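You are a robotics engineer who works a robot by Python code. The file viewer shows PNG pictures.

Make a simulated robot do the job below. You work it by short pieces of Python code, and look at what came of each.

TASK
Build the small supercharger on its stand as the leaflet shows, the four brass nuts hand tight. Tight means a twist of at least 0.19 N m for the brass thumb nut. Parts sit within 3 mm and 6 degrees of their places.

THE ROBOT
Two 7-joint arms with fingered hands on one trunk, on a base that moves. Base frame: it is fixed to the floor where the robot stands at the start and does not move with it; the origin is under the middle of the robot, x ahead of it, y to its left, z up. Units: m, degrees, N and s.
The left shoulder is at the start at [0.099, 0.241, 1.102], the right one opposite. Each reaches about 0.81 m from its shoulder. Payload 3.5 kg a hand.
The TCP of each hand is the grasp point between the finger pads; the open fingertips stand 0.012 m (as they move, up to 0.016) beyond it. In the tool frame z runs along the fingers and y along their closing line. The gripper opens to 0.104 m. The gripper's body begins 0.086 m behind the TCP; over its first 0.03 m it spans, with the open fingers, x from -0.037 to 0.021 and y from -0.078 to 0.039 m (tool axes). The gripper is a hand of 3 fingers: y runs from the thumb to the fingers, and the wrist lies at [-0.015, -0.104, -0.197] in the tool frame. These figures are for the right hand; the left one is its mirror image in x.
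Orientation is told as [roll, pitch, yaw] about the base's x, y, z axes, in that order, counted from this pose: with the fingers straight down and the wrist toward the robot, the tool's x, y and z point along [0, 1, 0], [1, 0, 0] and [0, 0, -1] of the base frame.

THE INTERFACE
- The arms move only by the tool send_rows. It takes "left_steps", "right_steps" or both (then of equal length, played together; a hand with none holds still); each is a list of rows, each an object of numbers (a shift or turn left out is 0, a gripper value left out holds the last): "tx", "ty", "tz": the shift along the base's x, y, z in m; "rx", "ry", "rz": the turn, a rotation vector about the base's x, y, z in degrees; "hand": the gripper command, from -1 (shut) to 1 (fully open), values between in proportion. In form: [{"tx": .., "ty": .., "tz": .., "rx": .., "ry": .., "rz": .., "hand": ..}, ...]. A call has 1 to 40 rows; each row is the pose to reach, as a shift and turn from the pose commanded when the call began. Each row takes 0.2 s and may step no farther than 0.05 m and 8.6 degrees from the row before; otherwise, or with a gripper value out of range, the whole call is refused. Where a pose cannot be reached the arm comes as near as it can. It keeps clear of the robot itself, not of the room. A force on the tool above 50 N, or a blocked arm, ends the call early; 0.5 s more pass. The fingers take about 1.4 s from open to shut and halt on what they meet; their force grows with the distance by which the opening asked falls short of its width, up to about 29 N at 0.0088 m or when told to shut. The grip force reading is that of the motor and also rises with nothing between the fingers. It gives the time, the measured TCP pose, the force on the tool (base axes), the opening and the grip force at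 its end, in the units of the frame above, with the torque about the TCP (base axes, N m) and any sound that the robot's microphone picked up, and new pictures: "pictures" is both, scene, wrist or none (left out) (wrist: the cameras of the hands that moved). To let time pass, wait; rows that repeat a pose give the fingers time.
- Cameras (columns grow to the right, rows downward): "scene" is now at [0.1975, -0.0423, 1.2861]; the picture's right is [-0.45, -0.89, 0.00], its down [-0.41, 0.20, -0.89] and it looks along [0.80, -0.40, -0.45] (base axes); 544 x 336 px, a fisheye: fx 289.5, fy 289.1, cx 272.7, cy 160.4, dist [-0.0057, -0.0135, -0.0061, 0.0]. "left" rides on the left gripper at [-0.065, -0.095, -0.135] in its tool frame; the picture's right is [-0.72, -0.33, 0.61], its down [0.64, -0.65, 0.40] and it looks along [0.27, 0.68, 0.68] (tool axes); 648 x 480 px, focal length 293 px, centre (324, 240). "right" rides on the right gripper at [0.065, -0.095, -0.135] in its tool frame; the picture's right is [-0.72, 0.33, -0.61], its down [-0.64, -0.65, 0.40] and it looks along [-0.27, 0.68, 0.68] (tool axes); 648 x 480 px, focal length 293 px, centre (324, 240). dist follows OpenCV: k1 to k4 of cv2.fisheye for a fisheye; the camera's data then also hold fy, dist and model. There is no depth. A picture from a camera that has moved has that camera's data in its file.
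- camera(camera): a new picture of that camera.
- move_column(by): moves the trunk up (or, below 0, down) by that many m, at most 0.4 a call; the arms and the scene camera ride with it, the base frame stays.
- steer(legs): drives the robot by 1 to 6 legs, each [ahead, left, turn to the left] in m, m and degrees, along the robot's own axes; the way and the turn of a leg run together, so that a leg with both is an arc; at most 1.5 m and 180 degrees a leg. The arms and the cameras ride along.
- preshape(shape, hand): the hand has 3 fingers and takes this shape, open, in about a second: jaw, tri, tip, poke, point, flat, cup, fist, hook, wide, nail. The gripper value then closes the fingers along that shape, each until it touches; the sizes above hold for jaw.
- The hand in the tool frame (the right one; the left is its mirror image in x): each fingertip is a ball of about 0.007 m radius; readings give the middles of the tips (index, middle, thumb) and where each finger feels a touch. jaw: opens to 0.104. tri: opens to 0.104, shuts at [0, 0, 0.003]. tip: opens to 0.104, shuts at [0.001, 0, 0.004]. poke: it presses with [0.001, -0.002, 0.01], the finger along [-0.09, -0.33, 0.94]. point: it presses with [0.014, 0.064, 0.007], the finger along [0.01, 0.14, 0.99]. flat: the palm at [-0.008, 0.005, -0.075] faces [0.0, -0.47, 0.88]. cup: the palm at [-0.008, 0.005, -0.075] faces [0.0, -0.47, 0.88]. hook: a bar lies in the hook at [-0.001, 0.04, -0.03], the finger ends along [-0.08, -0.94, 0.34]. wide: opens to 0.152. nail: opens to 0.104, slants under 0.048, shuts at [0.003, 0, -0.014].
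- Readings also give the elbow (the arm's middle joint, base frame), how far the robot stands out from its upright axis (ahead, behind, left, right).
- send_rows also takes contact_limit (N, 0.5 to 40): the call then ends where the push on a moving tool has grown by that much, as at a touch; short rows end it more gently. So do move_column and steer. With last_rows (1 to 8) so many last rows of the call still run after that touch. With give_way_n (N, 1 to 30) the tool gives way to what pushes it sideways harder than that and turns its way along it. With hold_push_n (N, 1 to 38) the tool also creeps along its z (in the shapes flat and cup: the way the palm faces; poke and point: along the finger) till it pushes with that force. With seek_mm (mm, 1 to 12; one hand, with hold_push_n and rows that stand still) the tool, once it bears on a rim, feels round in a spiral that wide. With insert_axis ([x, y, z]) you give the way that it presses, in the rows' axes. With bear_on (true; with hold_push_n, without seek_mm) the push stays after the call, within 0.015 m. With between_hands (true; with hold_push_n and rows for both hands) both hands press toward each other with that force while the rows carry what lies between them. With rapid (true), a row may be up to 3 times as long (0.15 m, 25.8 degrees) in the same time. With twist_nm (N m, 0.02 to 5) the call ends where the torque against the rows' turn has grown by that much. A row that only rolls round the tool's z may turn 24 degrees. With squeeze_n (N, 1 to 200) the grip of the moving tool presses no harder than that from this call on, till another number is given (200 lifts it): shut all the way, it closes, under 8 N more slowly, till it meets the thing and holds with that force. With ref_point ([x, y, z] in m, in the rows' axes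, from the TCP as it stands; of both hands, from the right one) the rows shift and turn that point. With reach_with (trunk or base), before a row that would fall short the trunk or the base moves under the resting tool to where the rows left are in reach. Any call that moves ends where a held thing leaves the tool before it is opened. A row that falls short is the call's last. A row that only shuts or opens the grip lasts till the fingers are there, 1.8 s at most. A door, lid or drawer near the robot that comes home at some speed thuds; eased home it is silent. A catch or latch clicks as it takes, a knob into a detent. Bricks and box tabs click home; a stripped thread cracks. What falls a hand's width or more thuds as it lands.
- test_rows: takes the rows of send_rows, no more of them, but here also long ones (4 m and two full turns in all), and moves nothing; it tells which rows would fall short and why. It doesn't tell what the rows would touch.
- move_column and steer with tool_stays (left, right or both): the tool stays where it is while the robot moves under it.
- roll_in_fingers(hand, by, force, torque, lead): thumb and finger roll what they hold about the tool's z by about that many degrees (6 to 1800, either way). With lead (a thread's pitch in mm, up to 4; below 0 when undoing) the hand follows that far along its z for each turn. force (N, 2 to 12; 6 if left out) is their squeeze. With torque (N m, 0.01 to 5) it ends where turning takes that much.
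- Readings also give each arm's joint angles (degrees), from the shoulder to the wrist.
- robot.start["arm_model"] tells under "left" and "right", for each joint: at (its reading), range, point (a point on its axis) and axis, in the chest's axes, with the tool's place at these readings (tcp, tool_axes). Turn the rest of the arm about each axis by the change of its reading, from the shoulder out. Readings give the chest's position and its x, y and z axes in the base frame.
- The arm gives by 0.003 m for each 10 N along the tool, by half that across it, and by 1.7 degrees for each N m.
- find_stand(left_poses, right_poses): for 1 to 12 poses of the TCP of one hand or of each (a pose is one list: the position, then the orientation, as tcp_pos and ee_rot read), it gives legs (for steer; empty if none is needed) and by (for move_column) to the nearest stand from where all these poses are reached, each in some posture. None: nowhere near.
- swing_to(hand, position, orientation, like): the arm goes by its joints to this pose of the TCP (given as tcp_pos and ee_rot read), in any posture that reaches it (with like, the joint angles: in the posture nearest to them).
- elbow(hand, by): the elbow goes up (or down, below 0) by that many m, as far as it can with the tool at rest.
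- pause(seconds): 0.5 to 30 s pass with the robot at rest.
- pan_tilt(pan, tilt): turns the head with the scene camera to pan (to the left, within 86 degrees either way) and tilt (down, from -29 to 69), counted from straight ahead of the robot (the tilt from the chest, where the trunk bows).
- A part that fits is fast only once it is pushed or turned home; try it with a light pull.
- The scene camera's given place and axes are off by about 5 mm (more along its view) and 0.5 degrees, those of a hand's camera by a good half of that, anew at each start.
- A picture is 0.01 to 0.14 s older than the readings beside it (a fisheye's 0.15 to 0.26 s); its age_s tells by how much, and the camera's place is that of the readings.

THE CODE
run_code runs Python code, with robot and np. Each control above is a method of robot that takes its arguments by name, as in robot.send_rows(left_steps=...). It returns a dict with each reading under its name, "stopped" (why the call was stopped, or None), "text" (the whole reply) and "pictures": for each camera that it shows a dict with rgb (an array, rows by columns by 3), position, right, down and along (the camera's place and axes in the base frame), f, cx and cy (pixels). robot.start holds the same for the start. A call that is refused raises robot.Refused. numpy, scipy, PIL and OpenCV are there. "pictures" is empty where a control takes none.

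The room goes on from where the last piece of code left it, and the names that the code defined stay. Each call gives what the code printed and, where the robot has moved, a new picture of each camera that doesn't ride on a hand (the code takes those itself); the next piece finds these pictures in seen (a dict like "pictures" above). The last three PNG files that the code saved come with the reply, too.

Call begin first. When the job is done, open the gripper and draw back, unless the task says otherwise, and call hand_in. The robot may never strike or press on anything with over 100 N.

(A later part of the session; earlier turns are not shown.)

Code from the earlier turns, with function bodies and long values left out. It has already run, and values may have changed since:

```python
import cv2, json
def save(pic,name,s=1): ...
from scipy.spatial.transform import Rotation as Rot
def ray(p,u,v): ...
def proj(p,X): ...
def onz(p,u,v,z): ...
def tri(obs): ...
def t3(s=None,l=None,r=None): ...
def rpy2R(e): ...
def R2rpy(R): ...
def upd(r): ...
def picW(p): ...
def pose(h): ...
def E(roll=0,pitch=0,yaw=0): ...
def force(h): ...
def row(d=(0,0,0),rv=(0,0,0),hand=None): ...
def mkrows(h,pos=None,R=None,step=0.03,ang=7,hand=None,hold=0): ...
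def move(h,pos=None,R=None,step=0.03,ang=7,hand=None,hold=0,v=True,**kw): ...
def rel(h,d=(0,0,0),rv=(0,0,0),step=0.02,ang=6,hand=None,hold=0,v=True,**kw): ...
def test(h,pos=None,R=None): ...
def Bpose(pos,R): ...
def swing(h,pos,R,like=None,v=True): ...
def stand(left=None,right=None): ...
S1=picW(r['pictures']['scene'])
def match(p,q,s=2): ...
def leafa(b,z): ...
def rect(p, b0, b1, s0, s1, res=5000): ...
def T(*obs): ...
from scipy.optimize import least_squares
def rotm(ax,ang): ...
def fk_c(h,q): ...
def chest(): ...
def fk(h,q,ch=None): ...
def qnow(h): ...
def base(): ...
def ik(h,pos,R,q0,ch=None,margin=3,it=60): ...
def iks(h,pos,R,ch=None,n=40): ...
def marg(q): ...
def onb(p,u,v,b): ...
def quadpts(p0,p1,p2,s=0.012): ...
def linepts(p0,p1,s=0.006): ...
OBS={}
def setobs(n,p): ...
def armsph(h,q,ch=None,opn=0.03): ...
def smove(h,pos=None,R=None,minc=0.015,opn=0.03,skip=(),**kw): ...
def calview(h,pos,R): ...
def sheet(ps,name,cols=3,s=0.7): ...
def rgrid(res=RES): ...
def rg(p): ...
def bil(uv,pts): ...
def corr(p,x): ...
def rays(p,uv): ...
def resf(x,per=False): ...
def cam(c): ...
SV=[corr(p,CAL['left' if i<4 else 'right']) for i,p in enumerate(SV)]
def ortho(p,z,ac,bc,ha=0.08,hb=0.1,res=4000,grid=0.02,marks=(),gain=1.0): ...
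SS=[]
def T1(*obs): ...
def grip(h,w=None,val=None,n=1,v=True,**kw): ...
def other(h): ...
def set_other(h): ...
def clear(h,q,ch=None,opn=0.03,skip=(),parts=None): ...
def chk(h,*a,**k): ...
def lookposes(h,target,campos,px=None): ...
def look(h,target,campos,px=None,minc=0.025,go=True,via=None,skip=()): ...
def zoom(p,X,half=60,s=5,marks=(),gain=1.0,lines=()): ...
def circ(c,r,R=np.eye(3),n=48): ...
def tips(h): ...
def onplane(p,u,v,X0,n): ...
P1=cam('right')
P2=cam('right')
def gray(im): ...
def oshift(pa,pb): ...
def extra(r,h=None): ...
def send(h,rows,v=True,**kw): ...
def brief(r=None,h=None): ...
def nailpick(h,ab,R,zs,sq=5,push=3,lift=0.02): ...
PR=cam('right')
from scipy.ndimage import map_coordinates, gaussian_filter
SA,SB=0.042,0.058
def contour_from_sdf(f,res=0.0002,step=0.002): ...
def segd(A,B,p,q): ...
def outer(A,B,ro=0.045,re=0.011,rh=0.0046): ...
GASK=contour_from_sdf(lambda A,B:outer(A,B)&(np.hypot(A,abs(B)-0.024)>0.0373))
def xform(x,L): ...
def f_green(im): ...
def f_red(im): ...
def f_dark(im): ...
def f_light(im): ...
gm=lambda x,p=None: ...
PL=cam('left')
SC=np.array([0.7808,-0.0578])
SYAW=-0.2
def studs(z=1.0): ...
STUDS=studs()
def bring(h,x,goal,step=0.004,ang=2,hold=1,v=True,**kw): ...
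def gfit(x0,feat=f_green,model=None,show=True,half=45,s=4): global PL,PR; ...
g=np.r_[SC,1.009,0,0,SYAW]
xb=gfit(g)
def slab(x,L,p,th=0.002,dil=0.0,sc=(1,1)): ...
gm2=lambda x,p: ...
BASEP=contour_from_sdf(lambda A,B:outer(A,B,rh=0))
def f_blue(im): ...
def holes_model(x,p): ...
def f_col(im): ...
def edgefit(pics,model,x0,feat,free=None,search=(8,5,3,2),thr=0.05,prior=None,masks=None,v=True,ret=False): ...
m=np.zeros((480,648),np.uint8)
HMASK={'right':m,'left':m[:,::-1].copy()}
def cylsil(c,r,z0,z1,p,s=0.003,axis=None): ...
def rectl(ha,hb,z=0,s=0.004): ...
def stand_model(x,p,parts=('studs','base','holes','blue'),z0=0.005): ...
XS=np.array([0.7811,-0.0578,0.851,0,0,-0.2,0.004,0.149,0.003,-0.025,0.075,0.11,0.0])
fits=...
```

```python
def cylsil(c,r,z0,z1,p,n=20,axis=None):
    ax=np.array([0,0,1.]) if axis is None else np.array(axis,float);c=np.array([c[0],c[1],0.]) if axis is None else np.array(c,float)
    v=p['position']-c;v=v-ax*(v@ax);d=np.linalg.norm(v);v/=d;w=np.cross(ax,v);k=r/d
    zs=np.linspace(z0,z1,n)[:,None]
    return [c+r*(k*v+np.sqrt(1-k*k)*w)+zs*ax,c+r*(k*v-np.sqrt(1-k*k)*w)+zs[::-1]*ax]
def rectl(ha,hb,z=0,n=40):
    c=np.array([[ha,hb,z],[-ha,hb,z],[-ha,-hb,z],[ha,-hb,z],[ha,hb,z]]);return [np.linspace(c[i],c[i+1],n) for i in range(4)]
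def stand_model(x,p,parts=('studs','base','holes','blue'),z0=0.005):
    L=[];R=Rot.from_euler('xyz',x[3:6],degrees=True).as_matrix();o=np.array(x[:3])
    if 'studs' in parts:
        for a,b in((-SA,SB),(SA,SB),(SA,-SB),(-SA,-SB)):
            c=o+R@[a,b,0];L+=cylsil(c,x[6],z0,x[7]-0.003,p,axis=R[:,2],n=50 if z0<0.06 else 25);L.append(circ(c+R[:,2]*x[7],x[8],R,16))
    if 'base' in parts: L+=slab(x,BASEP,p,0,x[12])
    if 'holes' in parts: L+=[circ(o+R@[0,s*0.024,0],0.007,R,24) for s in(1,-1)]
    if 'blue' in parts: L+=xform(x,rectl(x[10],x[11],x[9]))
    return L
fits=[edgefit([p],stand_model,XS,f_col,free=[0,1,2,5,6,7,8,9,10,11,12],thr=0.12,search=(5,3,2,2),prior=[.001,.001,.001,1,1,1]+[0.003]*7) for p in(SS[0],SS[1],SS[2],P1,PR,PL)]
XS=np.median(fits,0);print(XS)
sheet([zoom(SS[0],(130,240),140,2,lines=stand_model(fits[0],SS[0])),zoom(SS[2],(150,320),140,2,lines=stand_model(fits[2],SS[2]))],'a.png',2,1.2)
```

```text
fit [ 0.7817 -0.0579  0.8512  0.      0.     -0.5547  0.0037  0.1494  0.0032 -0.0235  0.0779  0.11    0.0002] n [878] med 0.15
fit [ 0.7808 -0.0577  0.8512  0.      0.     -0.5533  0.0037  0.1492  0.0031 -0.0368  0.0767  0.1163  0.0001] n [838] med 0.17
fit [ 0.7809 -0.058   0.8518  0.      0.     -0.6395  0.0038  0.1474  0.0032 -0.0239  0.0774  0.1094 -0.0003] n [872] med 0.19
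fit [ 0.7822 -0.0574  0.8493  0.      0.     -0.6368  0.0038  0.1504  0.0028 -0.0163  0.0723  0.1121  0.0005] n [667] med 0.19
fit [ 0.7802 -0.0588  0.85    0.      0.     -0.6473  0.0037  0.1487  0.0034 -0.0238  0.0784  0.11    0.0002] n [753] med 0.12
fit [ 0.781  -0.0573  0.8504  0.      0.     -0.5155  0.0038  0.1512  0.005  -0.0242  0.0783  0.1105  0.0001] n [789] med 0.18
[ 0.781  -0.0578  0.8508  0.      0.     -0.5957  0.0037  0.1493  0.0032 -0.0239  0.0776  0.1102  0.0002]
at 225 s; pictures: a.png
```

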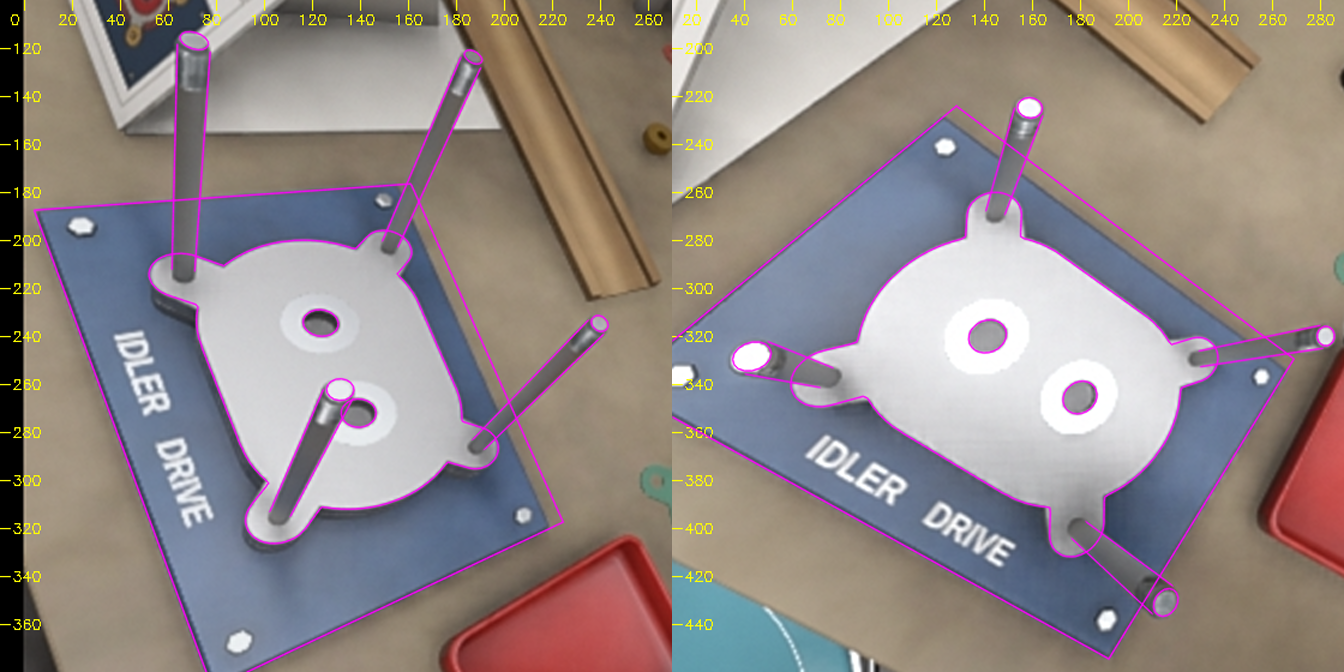

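```python
XS=np.array([0.7810,-0.0578,0.8505,0,0,-0.6,0.00375,0.1493,0.0032,-0.024,0.074,0.110,0.0002])
SC=XS[:2].copy();SYAW=-0.6;STUDS=studs()
def stand_model(x,p,parts=('studs','base','holes','blue'),z0=0.005):
    L=[];R=Rot.from_euler('xyz',x[3:6],degrees=True).as_matrix();o=np.array(x[:3])
    if 'studs' in parts:
        for a,b in((-SA,SB),(SA,SB),(SA,-SB),(-SA,-SB)):
            c=o+R@[a,b,0];L+=cylsil(c,x[6],z0,x[7]-0.003,p,axis=R[:,2],n=50 if z0<0.06 else 25);L.append(circ(c+R[:,2]*x[7],x[8],R,16))
    if 'base' in parts: L+=slab(x,BASEP,p,0,x[12])
    if 'holes' in parts: L+=[circ(o+R@[0,s*0.024,0],0.007,R,24) for s in(1,-1)]
    if 'blue' in parts: L+=xform(x,[l+[-0.004,0,0] for l in rectl(x[10],x[11],x[9])])
    return L
REG=dict(parts=('studs','base','holes','blue'),z0=0.005)
def reg(p,v=True):
    x,med,n=edgefit([p],lambda x,p:stand_model(x,p,**REG),XS,f_col,free=[0,1,2],thr=0.12,search=(5,3,2),prior=[.0005]*3+[1]*10,v=False,ret=True)
    q=dict(p);q['position']=p['position']-(x[:3]-XS[:3])
    if v:print('reg',p.get('name'),((x[:3]-XS[:3])*1000).round(1),round(med,2),n)
    return q
gm=lambda x,p:slab(x,GASK,p,0.001,0.00015)
def holes_err(x):
    H=xform(x,[np.array([[-SA,SB,0],[SA,SB,0],[SA,-SB,0],[-SA,-SB,0]])])[0];return ((H-np.array(STUDS))*1000).round(1)
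def gfit(x0,feat=f_green,model=None,show=True,half=45,s=4,search=(12,8,5,3,2),thr=0.05):
    global PR,PL
    model=model or gm
    PR=reg(cam('right'));PL=reg(cam('left'))
    xr=edgefit([PR],model,x0,feat,search=search,thr=thr);xl=edgefit([PL],model,x0,feat,search=search,thr=thr);xb=edgefit([PR,PL],model,(xr+xl)/2,feat,thr=thr)
    print(holes_err(xb).tolist())
    if show: sheet([zoom(p,np.r_[STUDS[i][:2],xb[2]],half,s,marks=STUDS,lines=model(xb,p)) for p in(PR,PL) for i in(0,1,3)],'a.png',3,1)
    return xb
xb=gfit(xb,show=False)
```

```text
reg right [-0.8 -1.  -0.3] 0.17 783
reg left [-0.1  0.6  0.3] 0.24 814
fit [ 0.7797 -0.0577  1.0101 -1.6054  0.6745  0.5898] n [345] med 0.25
fit [ 0.7797 -0.0579  1.0099 -1.6226  0.6391  0.5981] n [430] med 0.32
fit [ 0.7795 -0.0577  1.0101 -1.5658  0.6767  0.5626] n [345, 428] med 0.27
[[-2.7, -0.8, 9.1], [-2.7, 0.9, 8.1], [-0.3, 0.9, 11.2], [-0.3, -0.8, 12.2]]
at 225 s; pictures: none, as the robot has not moved
```

```python
def rigid_rel(h,x,goal,gain=1.0,step=0.003,ang=2,hold=1,v=False,**kw):
    "relative rows (no use of the noisy reading) that carry the part from x to goal"
    t,R=pose(h);D=Rot.from_euler('xyz',goal[3:6],degrees=True)*Rot.from_euler('xyz',x[3:6],degrees=True).inv()
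    tn=np.array(goal[:3])+D.apply(t-np.array(x[:3]))
    return rel(h,(tn-t)*gain,D.as_rotvec(degrees=True)*gain,step=step,ang=ang,hold=hold,v=v,**kw)
g=np.r_[SC,1.0035,0,0,SYAW]
for i in range(3):
    rigid_rel('right',xb,g);xb=gfit(g,search=(6,4,3,2))
    if np.abs(holes_err(xb)[:,:2]).max()<0.8:break
```

```text
reg right [-1.2  0.7 -0.8] 0.21 772
reg left [-0.2  0.5  0.2] 0.25 794
fit [ 0.7814 -0.0577  1.0043 -0.2036  0.3887 -0.5762] n [343] med 0.26
fit [ 0.7816 -0.0577  1.0037 -0.0827  0.0656 -0.4776] n [421] med 0.24
fit [ 0.7817 -0.0577  1.0038 -0.0413  0.1553 -0.5412] n [344, 421] med 0.32
[[0.7, 0.0, 3.9], [0.7, 0.1, 3.6], [0.8, 0.1, 3.7], [0.8, 0.0, 3.9]]
reg right [-1.  -0.9 -0.7] 0.2 775
reg left [-0.2  0.4  0.1] 0.24 801
fit [ 0.7808 -0.0582  1.0037 -0.2123  0.3351 -0.6676] n [345] med 0.26
fit [ 0.7816 -0.0585  1.0031 -0.0345  0.12   -0.523 ] n [421] med 0.27
fit [ 0.7815 -0.0584  1.0032 -0.1005  0.1779 -0.5294] n [345, 420] med 0.29
[[0.4, -0.6, 3.2], [0.4, -0.5, 3.0], [0.5, -0.5, 3.2], [0.5, -0.6, 3.4]]
at 227 s; pictures: scene, a.png
```

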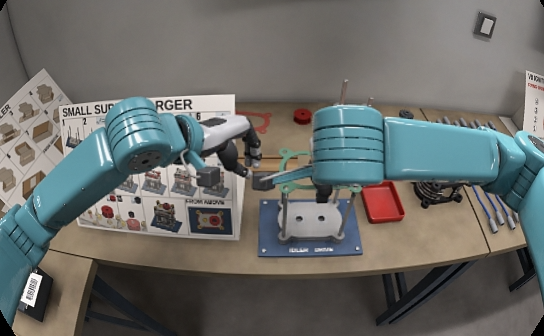

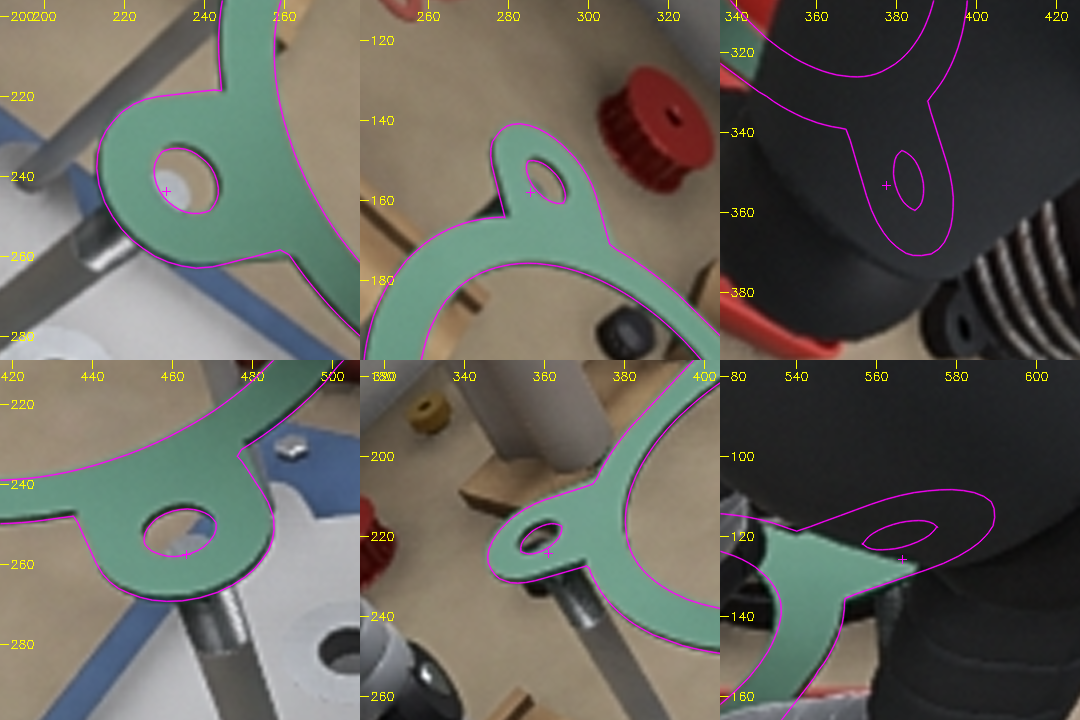

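```python
g=np.r_[SC,0.9965,0,0,SYAW]
rigid_rel('right',xb,g,step=0.0015,v=True);xb=gfit(g,search=(6,4,3,2))
```

```text
r [ 0.7464 -0.0592  0.9875] [-4.2 -2.7 -5.7] F [ 0.5 -0.5  0.8] M [-0.01 -0.    0.  ] w 0.0109 gf 2.7 q [  82   26  -83  121   39 -105   91] 
   > right_touch: [[0.0015, 0.0071, -0.008], -, [0.0017, -0.0089, -0.0085]] | right joints allow a turn about the tool's z of: [80.0, -240.0]
reg right [-1.  -0.5  0.7] 0.17 760
reg left [-0.1  0.5  0.2] 0.27 794
fit [ 0.7797 -0.0569  0.9966 -0.0723  0.1042 -0.708 ] n [331] med 0.32
fit [ 0.781  -0.0578  0.9954  0.0271 -0.6995 -0.4197] n [401] med 0.36
fit [ 0.7803 -0.0572  0.996   0.0655 -0.1439 -0.4661] n [331, 397] med 0.35
[[-0.8, 0.5, -4.0], [-0.8, 0.7, -3.8], [-0.5, 0.7, -3.9], [-0.5, 0.5, -4.2]]
at 228 s; pictures: scene, a.png
```

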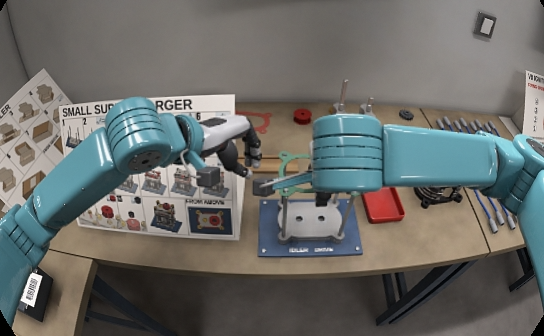

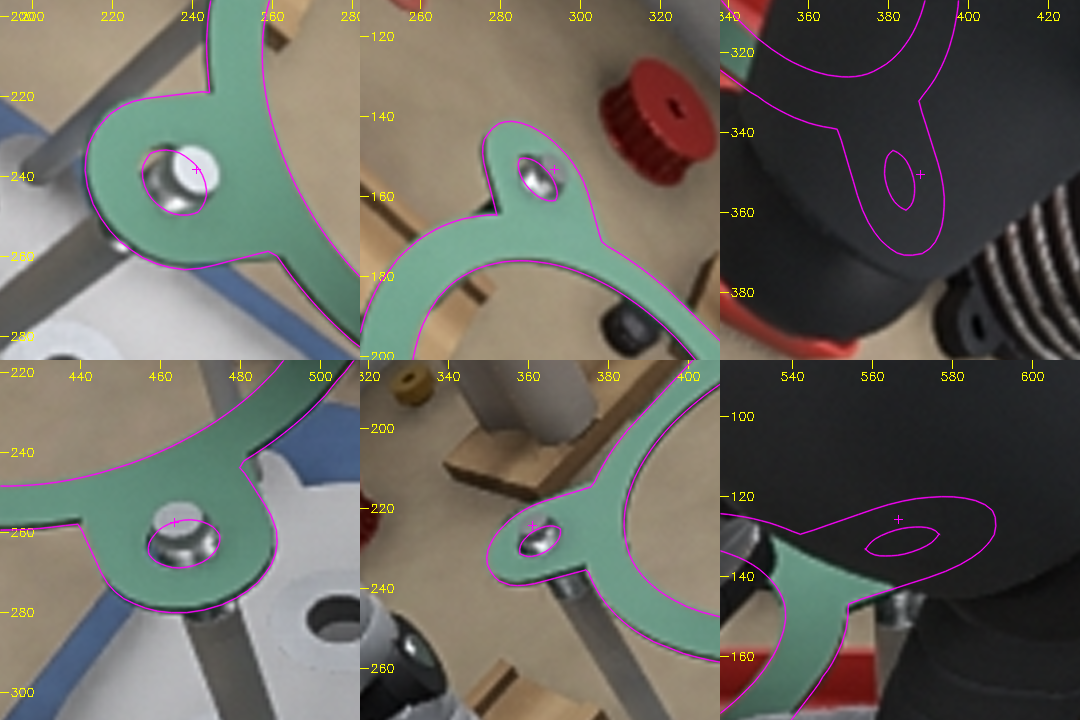

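```python
def gfit1(h,x0,feat=f_green,model=None,search=(8,5,3,2),thr=0.05):
    p=reg(cam(h),v=False);x=edgefit([p],model or gm,x0,feat,search=search,thr=thr);return x,p
for z in(0.98,0.96,0.94,0.92,0.90,0.88,0.862):
    g=np.r_[SC,z,xb[3],xb[4],SYAW]
    r=rigid_rel('right',xb,g,step=0.004,contact_limit=3)
    if r['stopped']:break
    xb,PR=gfit1('right',g)
    print(force('right').round(1),r['right_width'],r['right_finger_force'])
    if abs(xb[2]-z)>0.004 or max(abs(xb[3]),abs(xb[4]))>4:break
PL=cam('left');sheet([PR,PL],'a.png',2,1.1)
```

```text
fit [ 0.7801 -0.0578  0.9818 -8.1473 -0.3753 -0.4906] n [296] med 0.24
[ 0.7 -1.3 -0.1] 0.0106 3.0
at 229 s; pictures: scene, a.png
```

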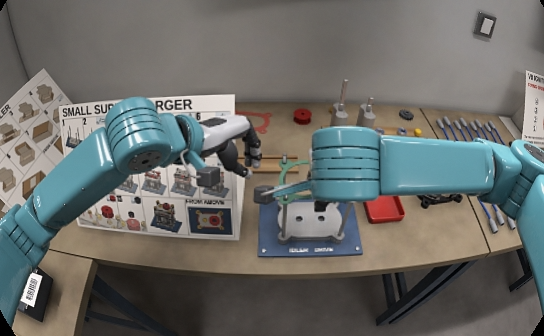

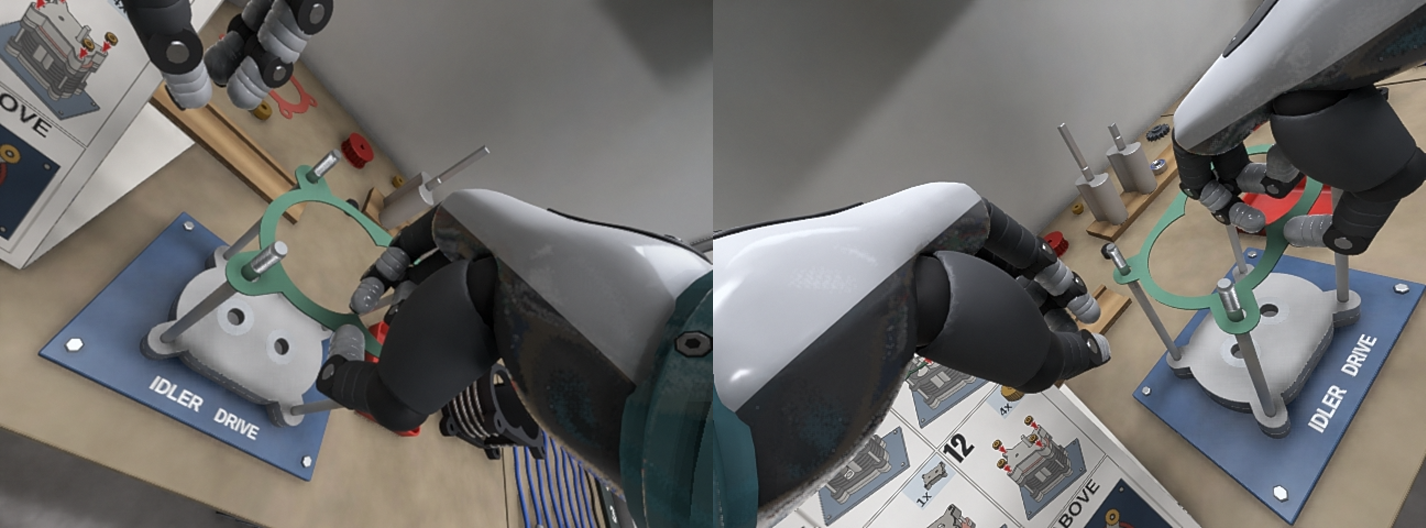

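```python
rel('right',(0,0,0.006),step=0.002,v=False)
xb,PR=gfit1('right',xb+[0,0,0.005,4,0,0])
def slide_down(h,xb,zend,feat=f_green,model=None,dz=0.006,nmax=12,lim=7):
    global PR
    for i in range(nmax):
        if xb[2]<zend+0.001:break
        z=max(zend,xb[2]-dz)
        d=np.r_[SC+[0,np.clip(0.00018*xb[3],-0.0009,0.0009)],z]-xb[:3]
        r=rel(h,d,(0,0,np.clip((SYAW-xb[5])*0.5,-0.3,0.3)),step=0.003,hold=1,v=False)
        x0=xb.copy();x0[:3]+=d
        PR=reg(cam(h),v=False);xb=edgefit([PR],model or gm,x0,feat,search=(8,5,3,2),v=False)
        print(((xb[:2]-SC)*1000).round(1),xb[2].round(4),xb[3:].round(1),force(h).round(1),r[h+'_width'])
        if abs(xb[2]-z)>0.004 or max(abs(xb[3]),abs(xb[4]))>lim:break
    return xb
xb=slide_down('right',xb,0.86)
```

```text
fit [ 0.78   -0.0574  0.9877 -4.1125 -1.8933 -0.691 ] n [326] med 0.32
[-0.5 -0.3] 0.9832 [-3.8 -5.3 -0.3] [ 0.1  1.8 -0.7] 0.0108
[ 0.2 -0.3] 0.9758 [-1.5 -0.8 -0.6] [-1.2  0.2 -0.3] 0.0109
[-0.   0.6] 0.9678 [-1.1 -0.3 -0.7] [-0.9 -0.6  0.5] 0.0109
[ 0.7 -0.1] 0.9619 [-0.9 -0.2 -0.6] [ 0.1 -0.1 -0.2] 0.0109
[ 0.9 -0.8] 0.9559 [-0.7 -0.4 -0.5] [-0.8  0.1 -0.1] 0.0109
[-0.2  0.5] 0.9506 [-1.  -0.2 -0.7] [0.1 0.1 0.7] 0.0109
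[-0.5  0.1] 0.9441 [-0.9 -0.2 -0.5] [ 0.3 -0.2  0.5] 0.0108
[-0.8 -0.4] 0.9387 [ 0.6 -1.7 -0.6] [ 0.6  0.4 -1.4] 0.0108
[0.6 0.5] 0.9318 [ 1.1 -1.2 -0.6] [-2.2 -1.3  0.2] 0.0104
[ 0.3 -0.4] 0.9262 [ 0.5 -1.5 -0.9] [0.3 0.5 0.8] 0.01
[0.9 0.4] 0.9206 [ 1.  -2.7 -0.6] [ 0.1  0.1 -0.6] 0.0101
[-0.1 -0. ] 0.9153 [-1.8 -2.8 -0.3] [ 2.8 -0.8 -0.6] 0.0103
at 242 s; pictures: scene
```

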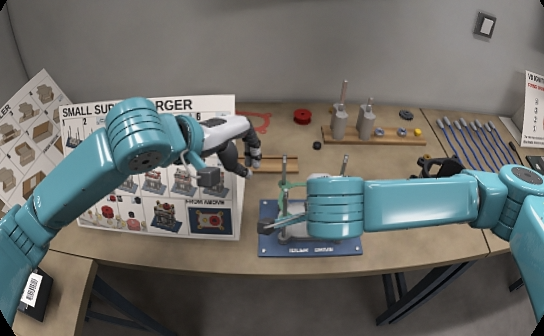

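```python
xb=slide_down('right',xb,0.853,nmax=13)
PL=cam('left');sheet([PR,PL],'a.png',2,1.1);brief(h='right')
```

```text
r [ 0.745  -0.0615  0.9004] [-4.  -2.7 -6.3] F [1.1 0.5 0. ] M [-0.01 -0.    0.02] w 0.004 gf 5.4 q [ 75  26 -92 117  28 -96  94] STOP stopped in row 4 (right hand): the held thing left the tool; the commanded pose is now the measured one
   > right joints allow a turn about the tool's z of: [70.0, -210.0] | stopped in row 4 (right hand): the held thing left the tool; the commanded pose is now the measured one
[ 9.4 -1.9] 0.8996 [ -2.  -15.6  -1.8] [1.1 0.5 0. ] 0.004
r [ 0.745  -0.0615  0.9004] [-4.  -2.7 -6.3] F [1.1 0.5 0. ] M [-0.01 -0.    0.02] w 0.004 gf 5.4 q [ 75  26 -92 117  28 -96  94] STOP stopped in row 4 (right hand): the held thing left the tool; the commanded pose is now the measured one
at 243 s; pictures: scene, a.png
```

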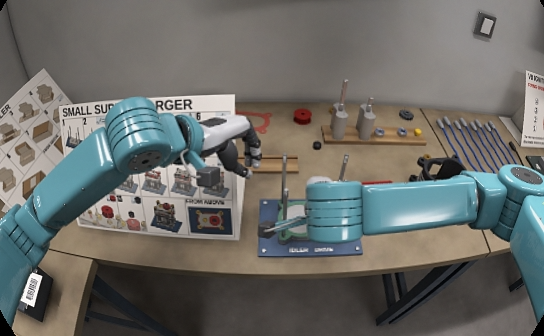

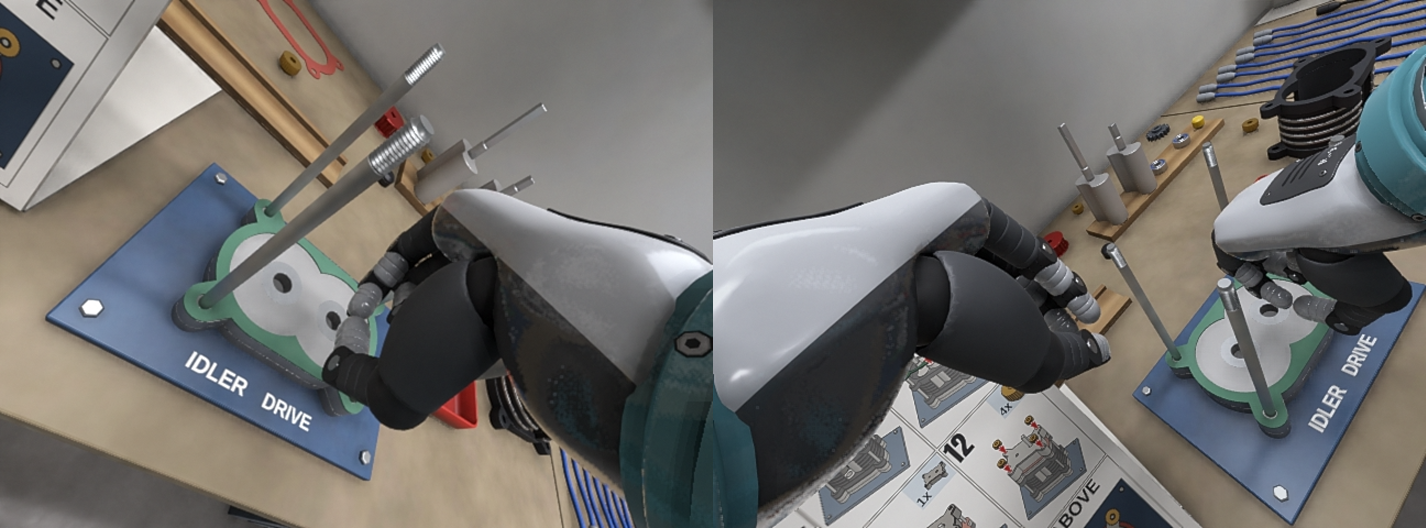

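```python
rel('right',(-0.01,0,0.13),step=0.015,contact_limit=5)
REG=dict(parts=('studs','holes','blue'),z0=0.005)
xb=gfit(np.r_[SC,0.8505,0,0,SYAW],search=(4,3,2),show=False)
smove('left',(0.66,0.38,1.2),E(0,0,-10),opn=0.005)
# housing views
r=upd(robot.preshape(shape='jaw',hand='right'))
smove('right',(0.72,-0.25,1.10),E(0,0,10),opn=0.052,v=False)
r=upd(robot.steer(legs=[[0.06,-0.12,0]]));print(base(),r['stopped'])
HV=[]
for pos,e in[((0.88,-0.52,1.02),(0,0,10)),((0.90,-0.44,1.03),(0,0,60))]:
    smove('right',pos,E(*e),hold=2,opn=0.052);HV.append(cam('right'))
sheet(HV,'a.png',2,1.1)
```

```text
r [ 0.7333 -0.0605  1.0303] [-4.1 -2.8 -6.3] F [-0.6 -0.3 -0.3] M [ 0.03 -0.01  0.04] w 0.0 gf 4.3 q [  96   27  -88  124   51 -103   98] 
   > right joints allow a turn about the tool's z of: [110.0, -250.0]
reg right [-1.8 -1.1  0.7] 0.19 593
reg left [-0.2  0.5  0.5] 0.26 630
fit [ 0.7801 -0.0565  0.8528  0.4771 -0.8599 -0.2684] n [536] med 0.25
fit [ 0.7803 -0.0556  0.8529  0.6328 -0.1377 -0.2446] n [494] med 0.27
fit [ 0.7808 -0.0566  0.8513 -0.0412 -1.1671 -0.4205] n [535, 497] med 0.31
[[-0.3, 1.0, -149.6], [-0.3, 1.3, -147.9], [0.0, 1.3, -147.8], [0.0, 1.0, -149.6]]
l [0.6585 0.3791 1.2012] [  0.   -0.1 -10. ] F [-0.4  0.3  0.4] M [-0.   -0.02 -0.02] w 0.0044 gf 0.1 q [ 70  85 -21 126  95 -94  31] 
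   > left joints allow a turn about the tool's z of: [100.0, -30.0]
[ 0.341  -0.0981  0.6   ] None
r [ 0.8815 -0.5199  1.021 ] [ 0.2  0.2 10.1] F [-0.6 -0.3  0.8] M [ 0.   -0.01  0.03] w 0.0982 gf 0.1 q [ 87  74 -78  95  80 -56  12] 
   > right_mean force: [0.15, -0.57, -0.28] | right joints allow a turn about the tool's z of: [160.0, -90.0]
r [ 0.898  -0.438   1.0288] [-0.4 -0.3 59.8] F [-0.7 -0.4 -0.2] M [ 0.01  0.01 -0.01] w 0.0982 gf 0.0 q [ 88  59 -74  75 110 -70 -48] 
   > right_mean force: [-0.11, 0.14, 0.07] | right joints allow a turn about the tool's z of: [210.0, -50.0]
at 261 s; pictures: scene, a.png
```

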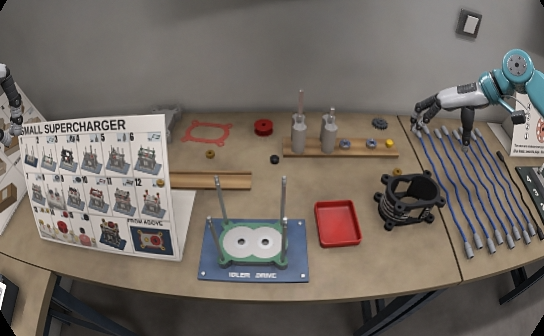

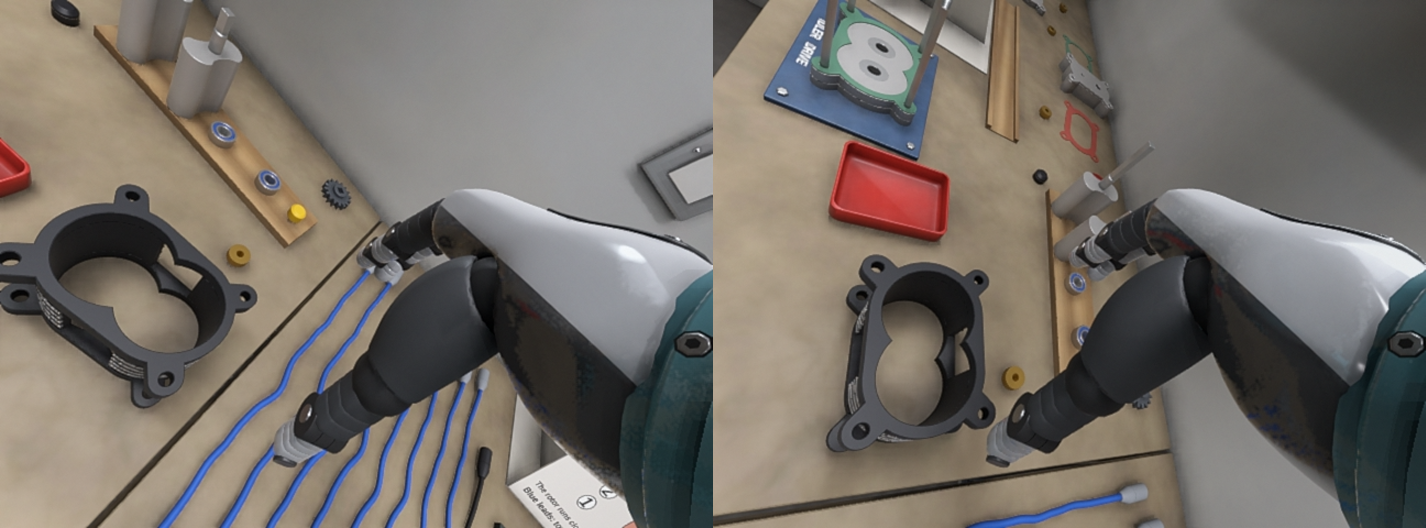

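```python
HS=cam('scene')
pts=[T1((HV[0],u/1.1,v/1.1),(HV[1],(u2-713)/1.1,v2/1.1)) for (u,v),(u2,v2) in(((132,196),(977,280)),((245,296),(983,413)),((166,379),(860,430)),((9,258),(875,266)))]
print(pts)
c=np.mean([p[0] for p in pts],0);d=pts[0][0]+pts[1][0]-pts[2][0]-pts[3][0];yaw=np.degrees(np.arctan2(d[1],d[0]));print(c,yaw)
topm=lambda x,p:slab(x,GASK,p,0,0)
xh=edgefit(HV,topm,np.r_[c,0,0,yaw],f_col,free=[0,1,2,5],thr=0.1,search=(4,3,2))
sheet([zoom(HV[0],(120,270),120,3,gain=2,lines=topm(xh,HV[0])),zoom(HV[1],(185,320),120,3,gain=2),zoom(SV[4],(215,315),90,4,gain=2),zoom(S1,(445,190),45,8,gain=2)],'a.png',2,1)
```

```text
[(array([ 0.9035, -0.3583,  0.9073]), [0.7, 0.7]), (array([ 0.9158, -0.4701,  0.904 ]), [0.4, 0.4]), (array([ 0.8331, -0.4773,  0.9055]), [0.3, 0.3]), (array([ 0.8207, -0.3697,  0.9175]), [0.8, 0.8])]
[ 0.8683 -0.4188  0.9086] 6.429051909345325
fit [ 0.8716 -0.4154  0.8985  0.      0.      5.0679] n [583, 609] med 0.41
at 261 s; pictures: a.png
```

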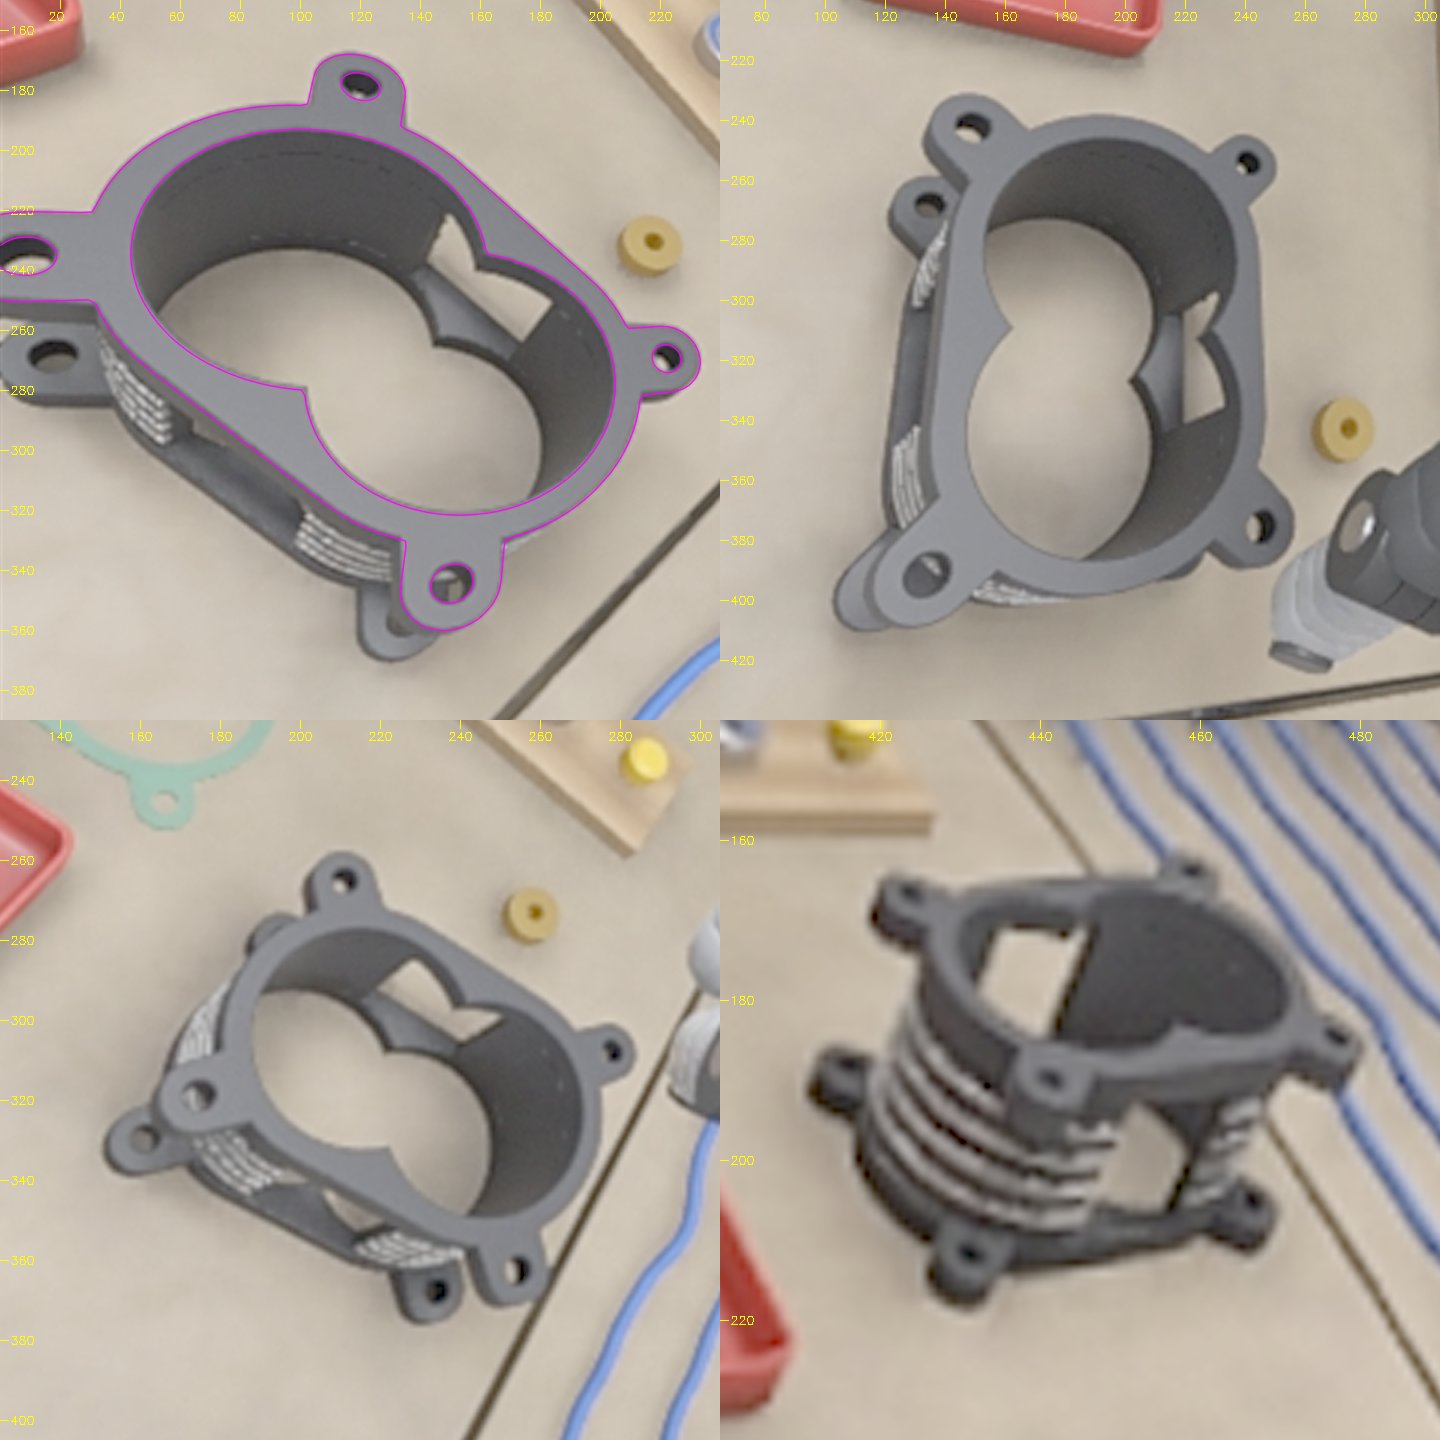

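```python
grip('right',val=1)
smove('right',(0.8716,-0.4150,0.96),E(0,0,5),opn=0.052,skip=('housing',),hold=1)
move('right',(0.8716,-0.4150,0.915),E(0,0,5),hold=1,step=0.015)
p=cam('right');x=edgefit([p],topm,xh,f_col,free=[0,1,2,5],thr=0.1,search=(4,3,2))
t,R=pose('right');print('offset',x[:3]-t)
r=rel('right',np.r_[x[:2]-t[:2],0.8945-t[2]],step=0.005,contact_limit=4,hold=1)
r=grip('right',val=-1,n=2,squeeze_n=20);extra(r,'right');brief(r,'right')
P=cam('right');save(P,'a.png',1.5)
```

```text
w 0.0982 gf 0.0 tips [[0.0062, 0.057, 0.0034], [-0.0114, 0.0588, 0.0041], [-0.0008, -0.0602, 0.0017]] {}
r [ 0.8708 -0.415   0.9593] [0.  0.1 5.1] F [ 0.5  0.1 -0.6] M [ 0.01  0.03 -0.03] w 0.0982 gf 0.0 q [ 83  67 -85 109  57 -57  46] 
   > right joints allow a turn about the tool's z of: [150.0, -170.0]
r [ 0.8726 -0.4175  0.9153] [0.  0.2 5.2] F [-0.1  0.6  1.2] M [-0.01 -0.01  0.  ] w 0.0982 gf 0.0 q [ 79  65 -88 106  52 -51  48] 
   > right joints allow a turn about the tool's z of: [160.0, -130.0]
fit [ 0.8708 -0.4156  0.899   0.      0.      4.908 ] n [453] med 0.44
offset [-0.0018  0.0019 -0.0163]
r [ 0.8696 -0.4126  0.895 ] [0.  0.2 5.2] F [0.5 0.5 0.3] M [-0.03  0.   -0.01] w 0.0982 gf 0.0 q [ 76  64 -88 105  48 -49  51] 
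   > right joints allow a turn about the tool's z of: [170.0, -130.0]
w 0.0904 gf 20.4 tips [[0.0058, 0.0518, 0.004], [-0.0119, 0.0496, 0.0042], [0.0, -0.0488, 0.0042]] {'right_touch': [[0.0054, 0.045, -0.0068], [-0.0108, 0.0447, 0.0047], [-0.0001, -0.0439, -0.003]]}
   > right_mean force: [0.72, -0.21, 0.38] | right_touch: [[0.0054, 0.045, -0.0068], [-0.0108, 0.0447, 0.0047], [-0.0001, -0.0439, -0.003]] | right joints allow a turn about the tool's z of: [170.0, -130.0]
r [ 0.8688 -0.4135  0.8955] [0.  0.2 5.2] F [-0.9 -0.4  0.6] M [-0.03 -0.05  0.05] w 0.0904 gf 20.4 q [ 76  64 -88 105  48 -49  51]
at 267 s; pictures: scene, a.png
```

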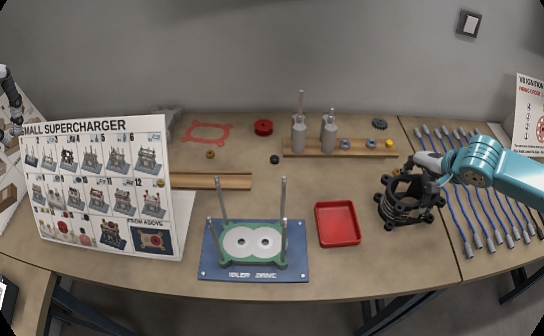

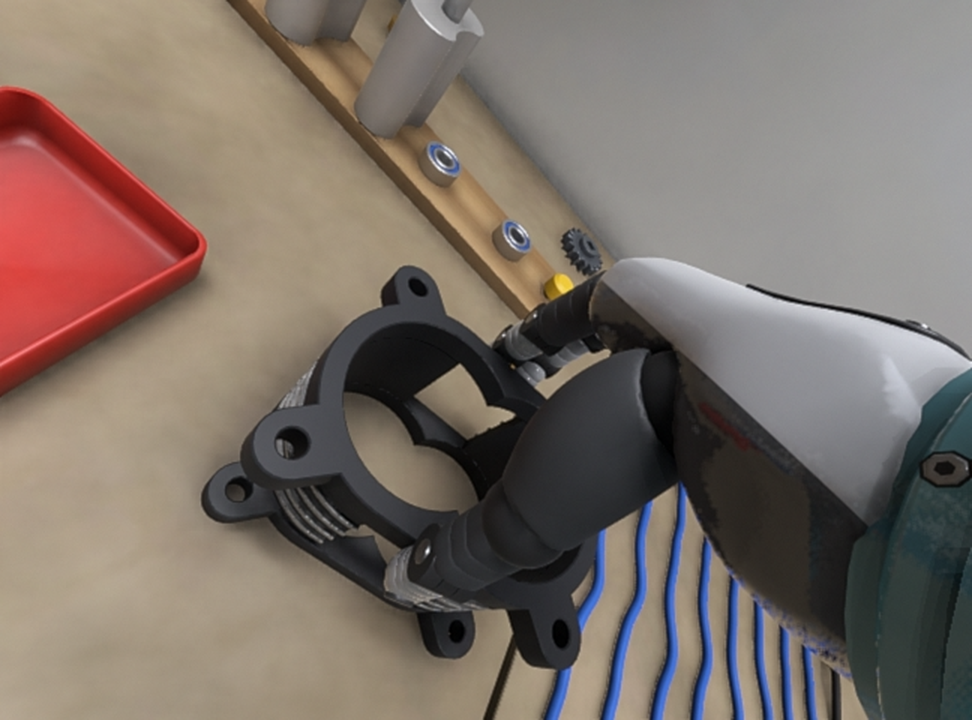

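```python
def pose2T(x): return np.array(x[:3],float),Rot.from_euler('xyz',x[3:6],degrees=True).as_matrix()
def inhand(h,x):
    t,R=pose(h);o,Ro=pose2T(x);return R.T@(o-t),R.T@Ro
def fromhand(h,ih):
    t,R=pose(h);return np.r_[t+R@ih[0],Rot.from_matrix(R@ih[1]).as_euler('xyz',degrees=True)]
def toolfor(goal,ih):
    o,Ro=pose2T(goal);R=Ro@ih[1].T;return o-R@ih[0],R
def runs(l,keep):
    out=[];cur=[]
    for p,k in zip(l,keep):
        if k:cur.append(p)
        else:
            if len(cur)>2:out.append(np.array(cur))
            cur=[]
    if len(cur)>2:out.append(np.array(cur))
    return out
EARS=sum([runs(l,np.hypot(abs(l[:,0])-SA,abs(l[:,1])-SB)<0.014) for l in GASK],[])
HOLES=[l for l in EARS if np.hypot(abs(l[:,0])-SA,abs(l[:,1])-SB).max()<0.006];EAROUT=[l for l in EARS if np.hypot(abs(l[:,0])-SA,abs(l[:,1])-SB).max()>=0.006]
HH=0.079
def hm(x,p):
    o,R=pose2T(x)
    top=np.r_[o+R[:,2]*HH,x[3:6]];t2=np.r_[o+R[:,2]*(HH-0.010),x[3:6]];lo=np.r_[o+R[:,2]*0.010,x[3:6]]
    return xform(top,GASK)+slab(t2,EAROUT,p,0.010)+slab(x,EAROUT,p,0.010)+xform(lo,HOLES)
xh0=edgefit([P],hm,np.r_[x[:2],0.82,0,0,4.9],f_col,thr=0.1,search=(4,3,2));IH=inhand('right',xh0)
rel('right',(0,0,0.02),step=0.005,hold=2)
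p=cam('right');x=edgefit([p],hm,fromhand('right',IH),f_col,thr=0.1,search=(4,3,2));IH=inhand('right',x)
smove('right',(0.85,-0.40,1.10),E(0,0,3),opn=0.05,skip=('housing',),step=0.02,v=False)
r=upd(robot.steer(legs=[[-0.05,0.11,-0.6]]));print(base(),r['stopped'])
del OBS['housing']
g=np.r_[SC,1.012,0,0,SYAW];t,R=toolfor(g,IH)
smove('right',t,R,opn=0.05,step=0.02,hold=2)
look('left',(0.78,-0.04,1.01),(0.66,0.12,1.10))
REG=dict(parts=('studs','holes','blue'),z0=0.005)
xb=gfit(fromhand('right',IH),f_col,hm,thr=0.1,search=(6,4,3,2),show=False)
sheet([zoom(PR,(200,280),150,2.4 if 0 else 2,lines=hm(xb,PR),gain=1.5),zoom(PL,(480,150),150,2,lines=hm(xb,PL),gain=1.5)],'a.png',2,1.2)
```

```text
fit [ 0.8698 -0.4159  0.8213 -0.08    0.1262  4.9897] n [631] med 0.47
r [ 0.8718 -0.4139  0.916 ] [0.1 0.2 5.2] F [-0.7 -0.5 -5.6] M [0.01 0.03 0.02] w 0.0887 gf 20.3 q [ 78  65 -87 106  51 -52  49] 
   > right_mean force: [-0.23, 0.43, -5.7] | right_touch: [[0.0058, 0.0454, -0.0057], [-0.0106, 0.0463, 0.0034], [-0.0002, -0.0433, -0.0009]] | right joints allow a turn about the tool's z of: [160.0, -130.0]
fit [ 0.8719 -0.4176  0.8412  0.3984  0.098   4.9178] n [629] med 0.48
[ 0.2931  0.0127 -0.5   ] None
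r [ 0.7818 -0.0514  1.0883] [-0.3 -0.2 -0.2] F [-0.2 -0.4 -6.6] M [ 0.01  0.03 -0.01] w 0.0881 gf 20.3 q [100  26 -80 113  60 -96  82] 
   > right_mean force: [-0.03, 0.43, -5.56] | right_touch: [[0.0067, 0.0459, -0.005], [-0.0117, 0.0458, 0.0038], [0.0002, -0.0434, -0.0002]] | right joints allow a turn about the tool's z of: [130.0, -170.0]
look [0.735  0.0583 0.9609] [-49.   4.  -4.] (0.042, 'studs', 'fing') [ 36.3  44.1 -46.1 123.7  46.  -50.1  74.8]
reg right [-0.7  0.3 -0.1] 0.23 441
reg left [ 0.8 -0.4  0.2] 0.3 557
fit [ 0.7829 -0.0531  1.0133  0.2826 -0.3621  0.1032] n [647] med 0.5
fit [ 0.7837 -0.0538  1.0133  0.6078 -0.7582  0.791 ] n [489] med 0.54
fit [ 0.7821 -0.0523  1.0139  0.913  -0.035   0.3456] n [633, 501] med 0.5
[[0.1, 4.8, 14.8], [0.1, 6.2, 14.8], [2.0, 6.2, 13.0], [2.0, 4.8, 12.9]]
at 278 s; pictures: scene, a.png
```

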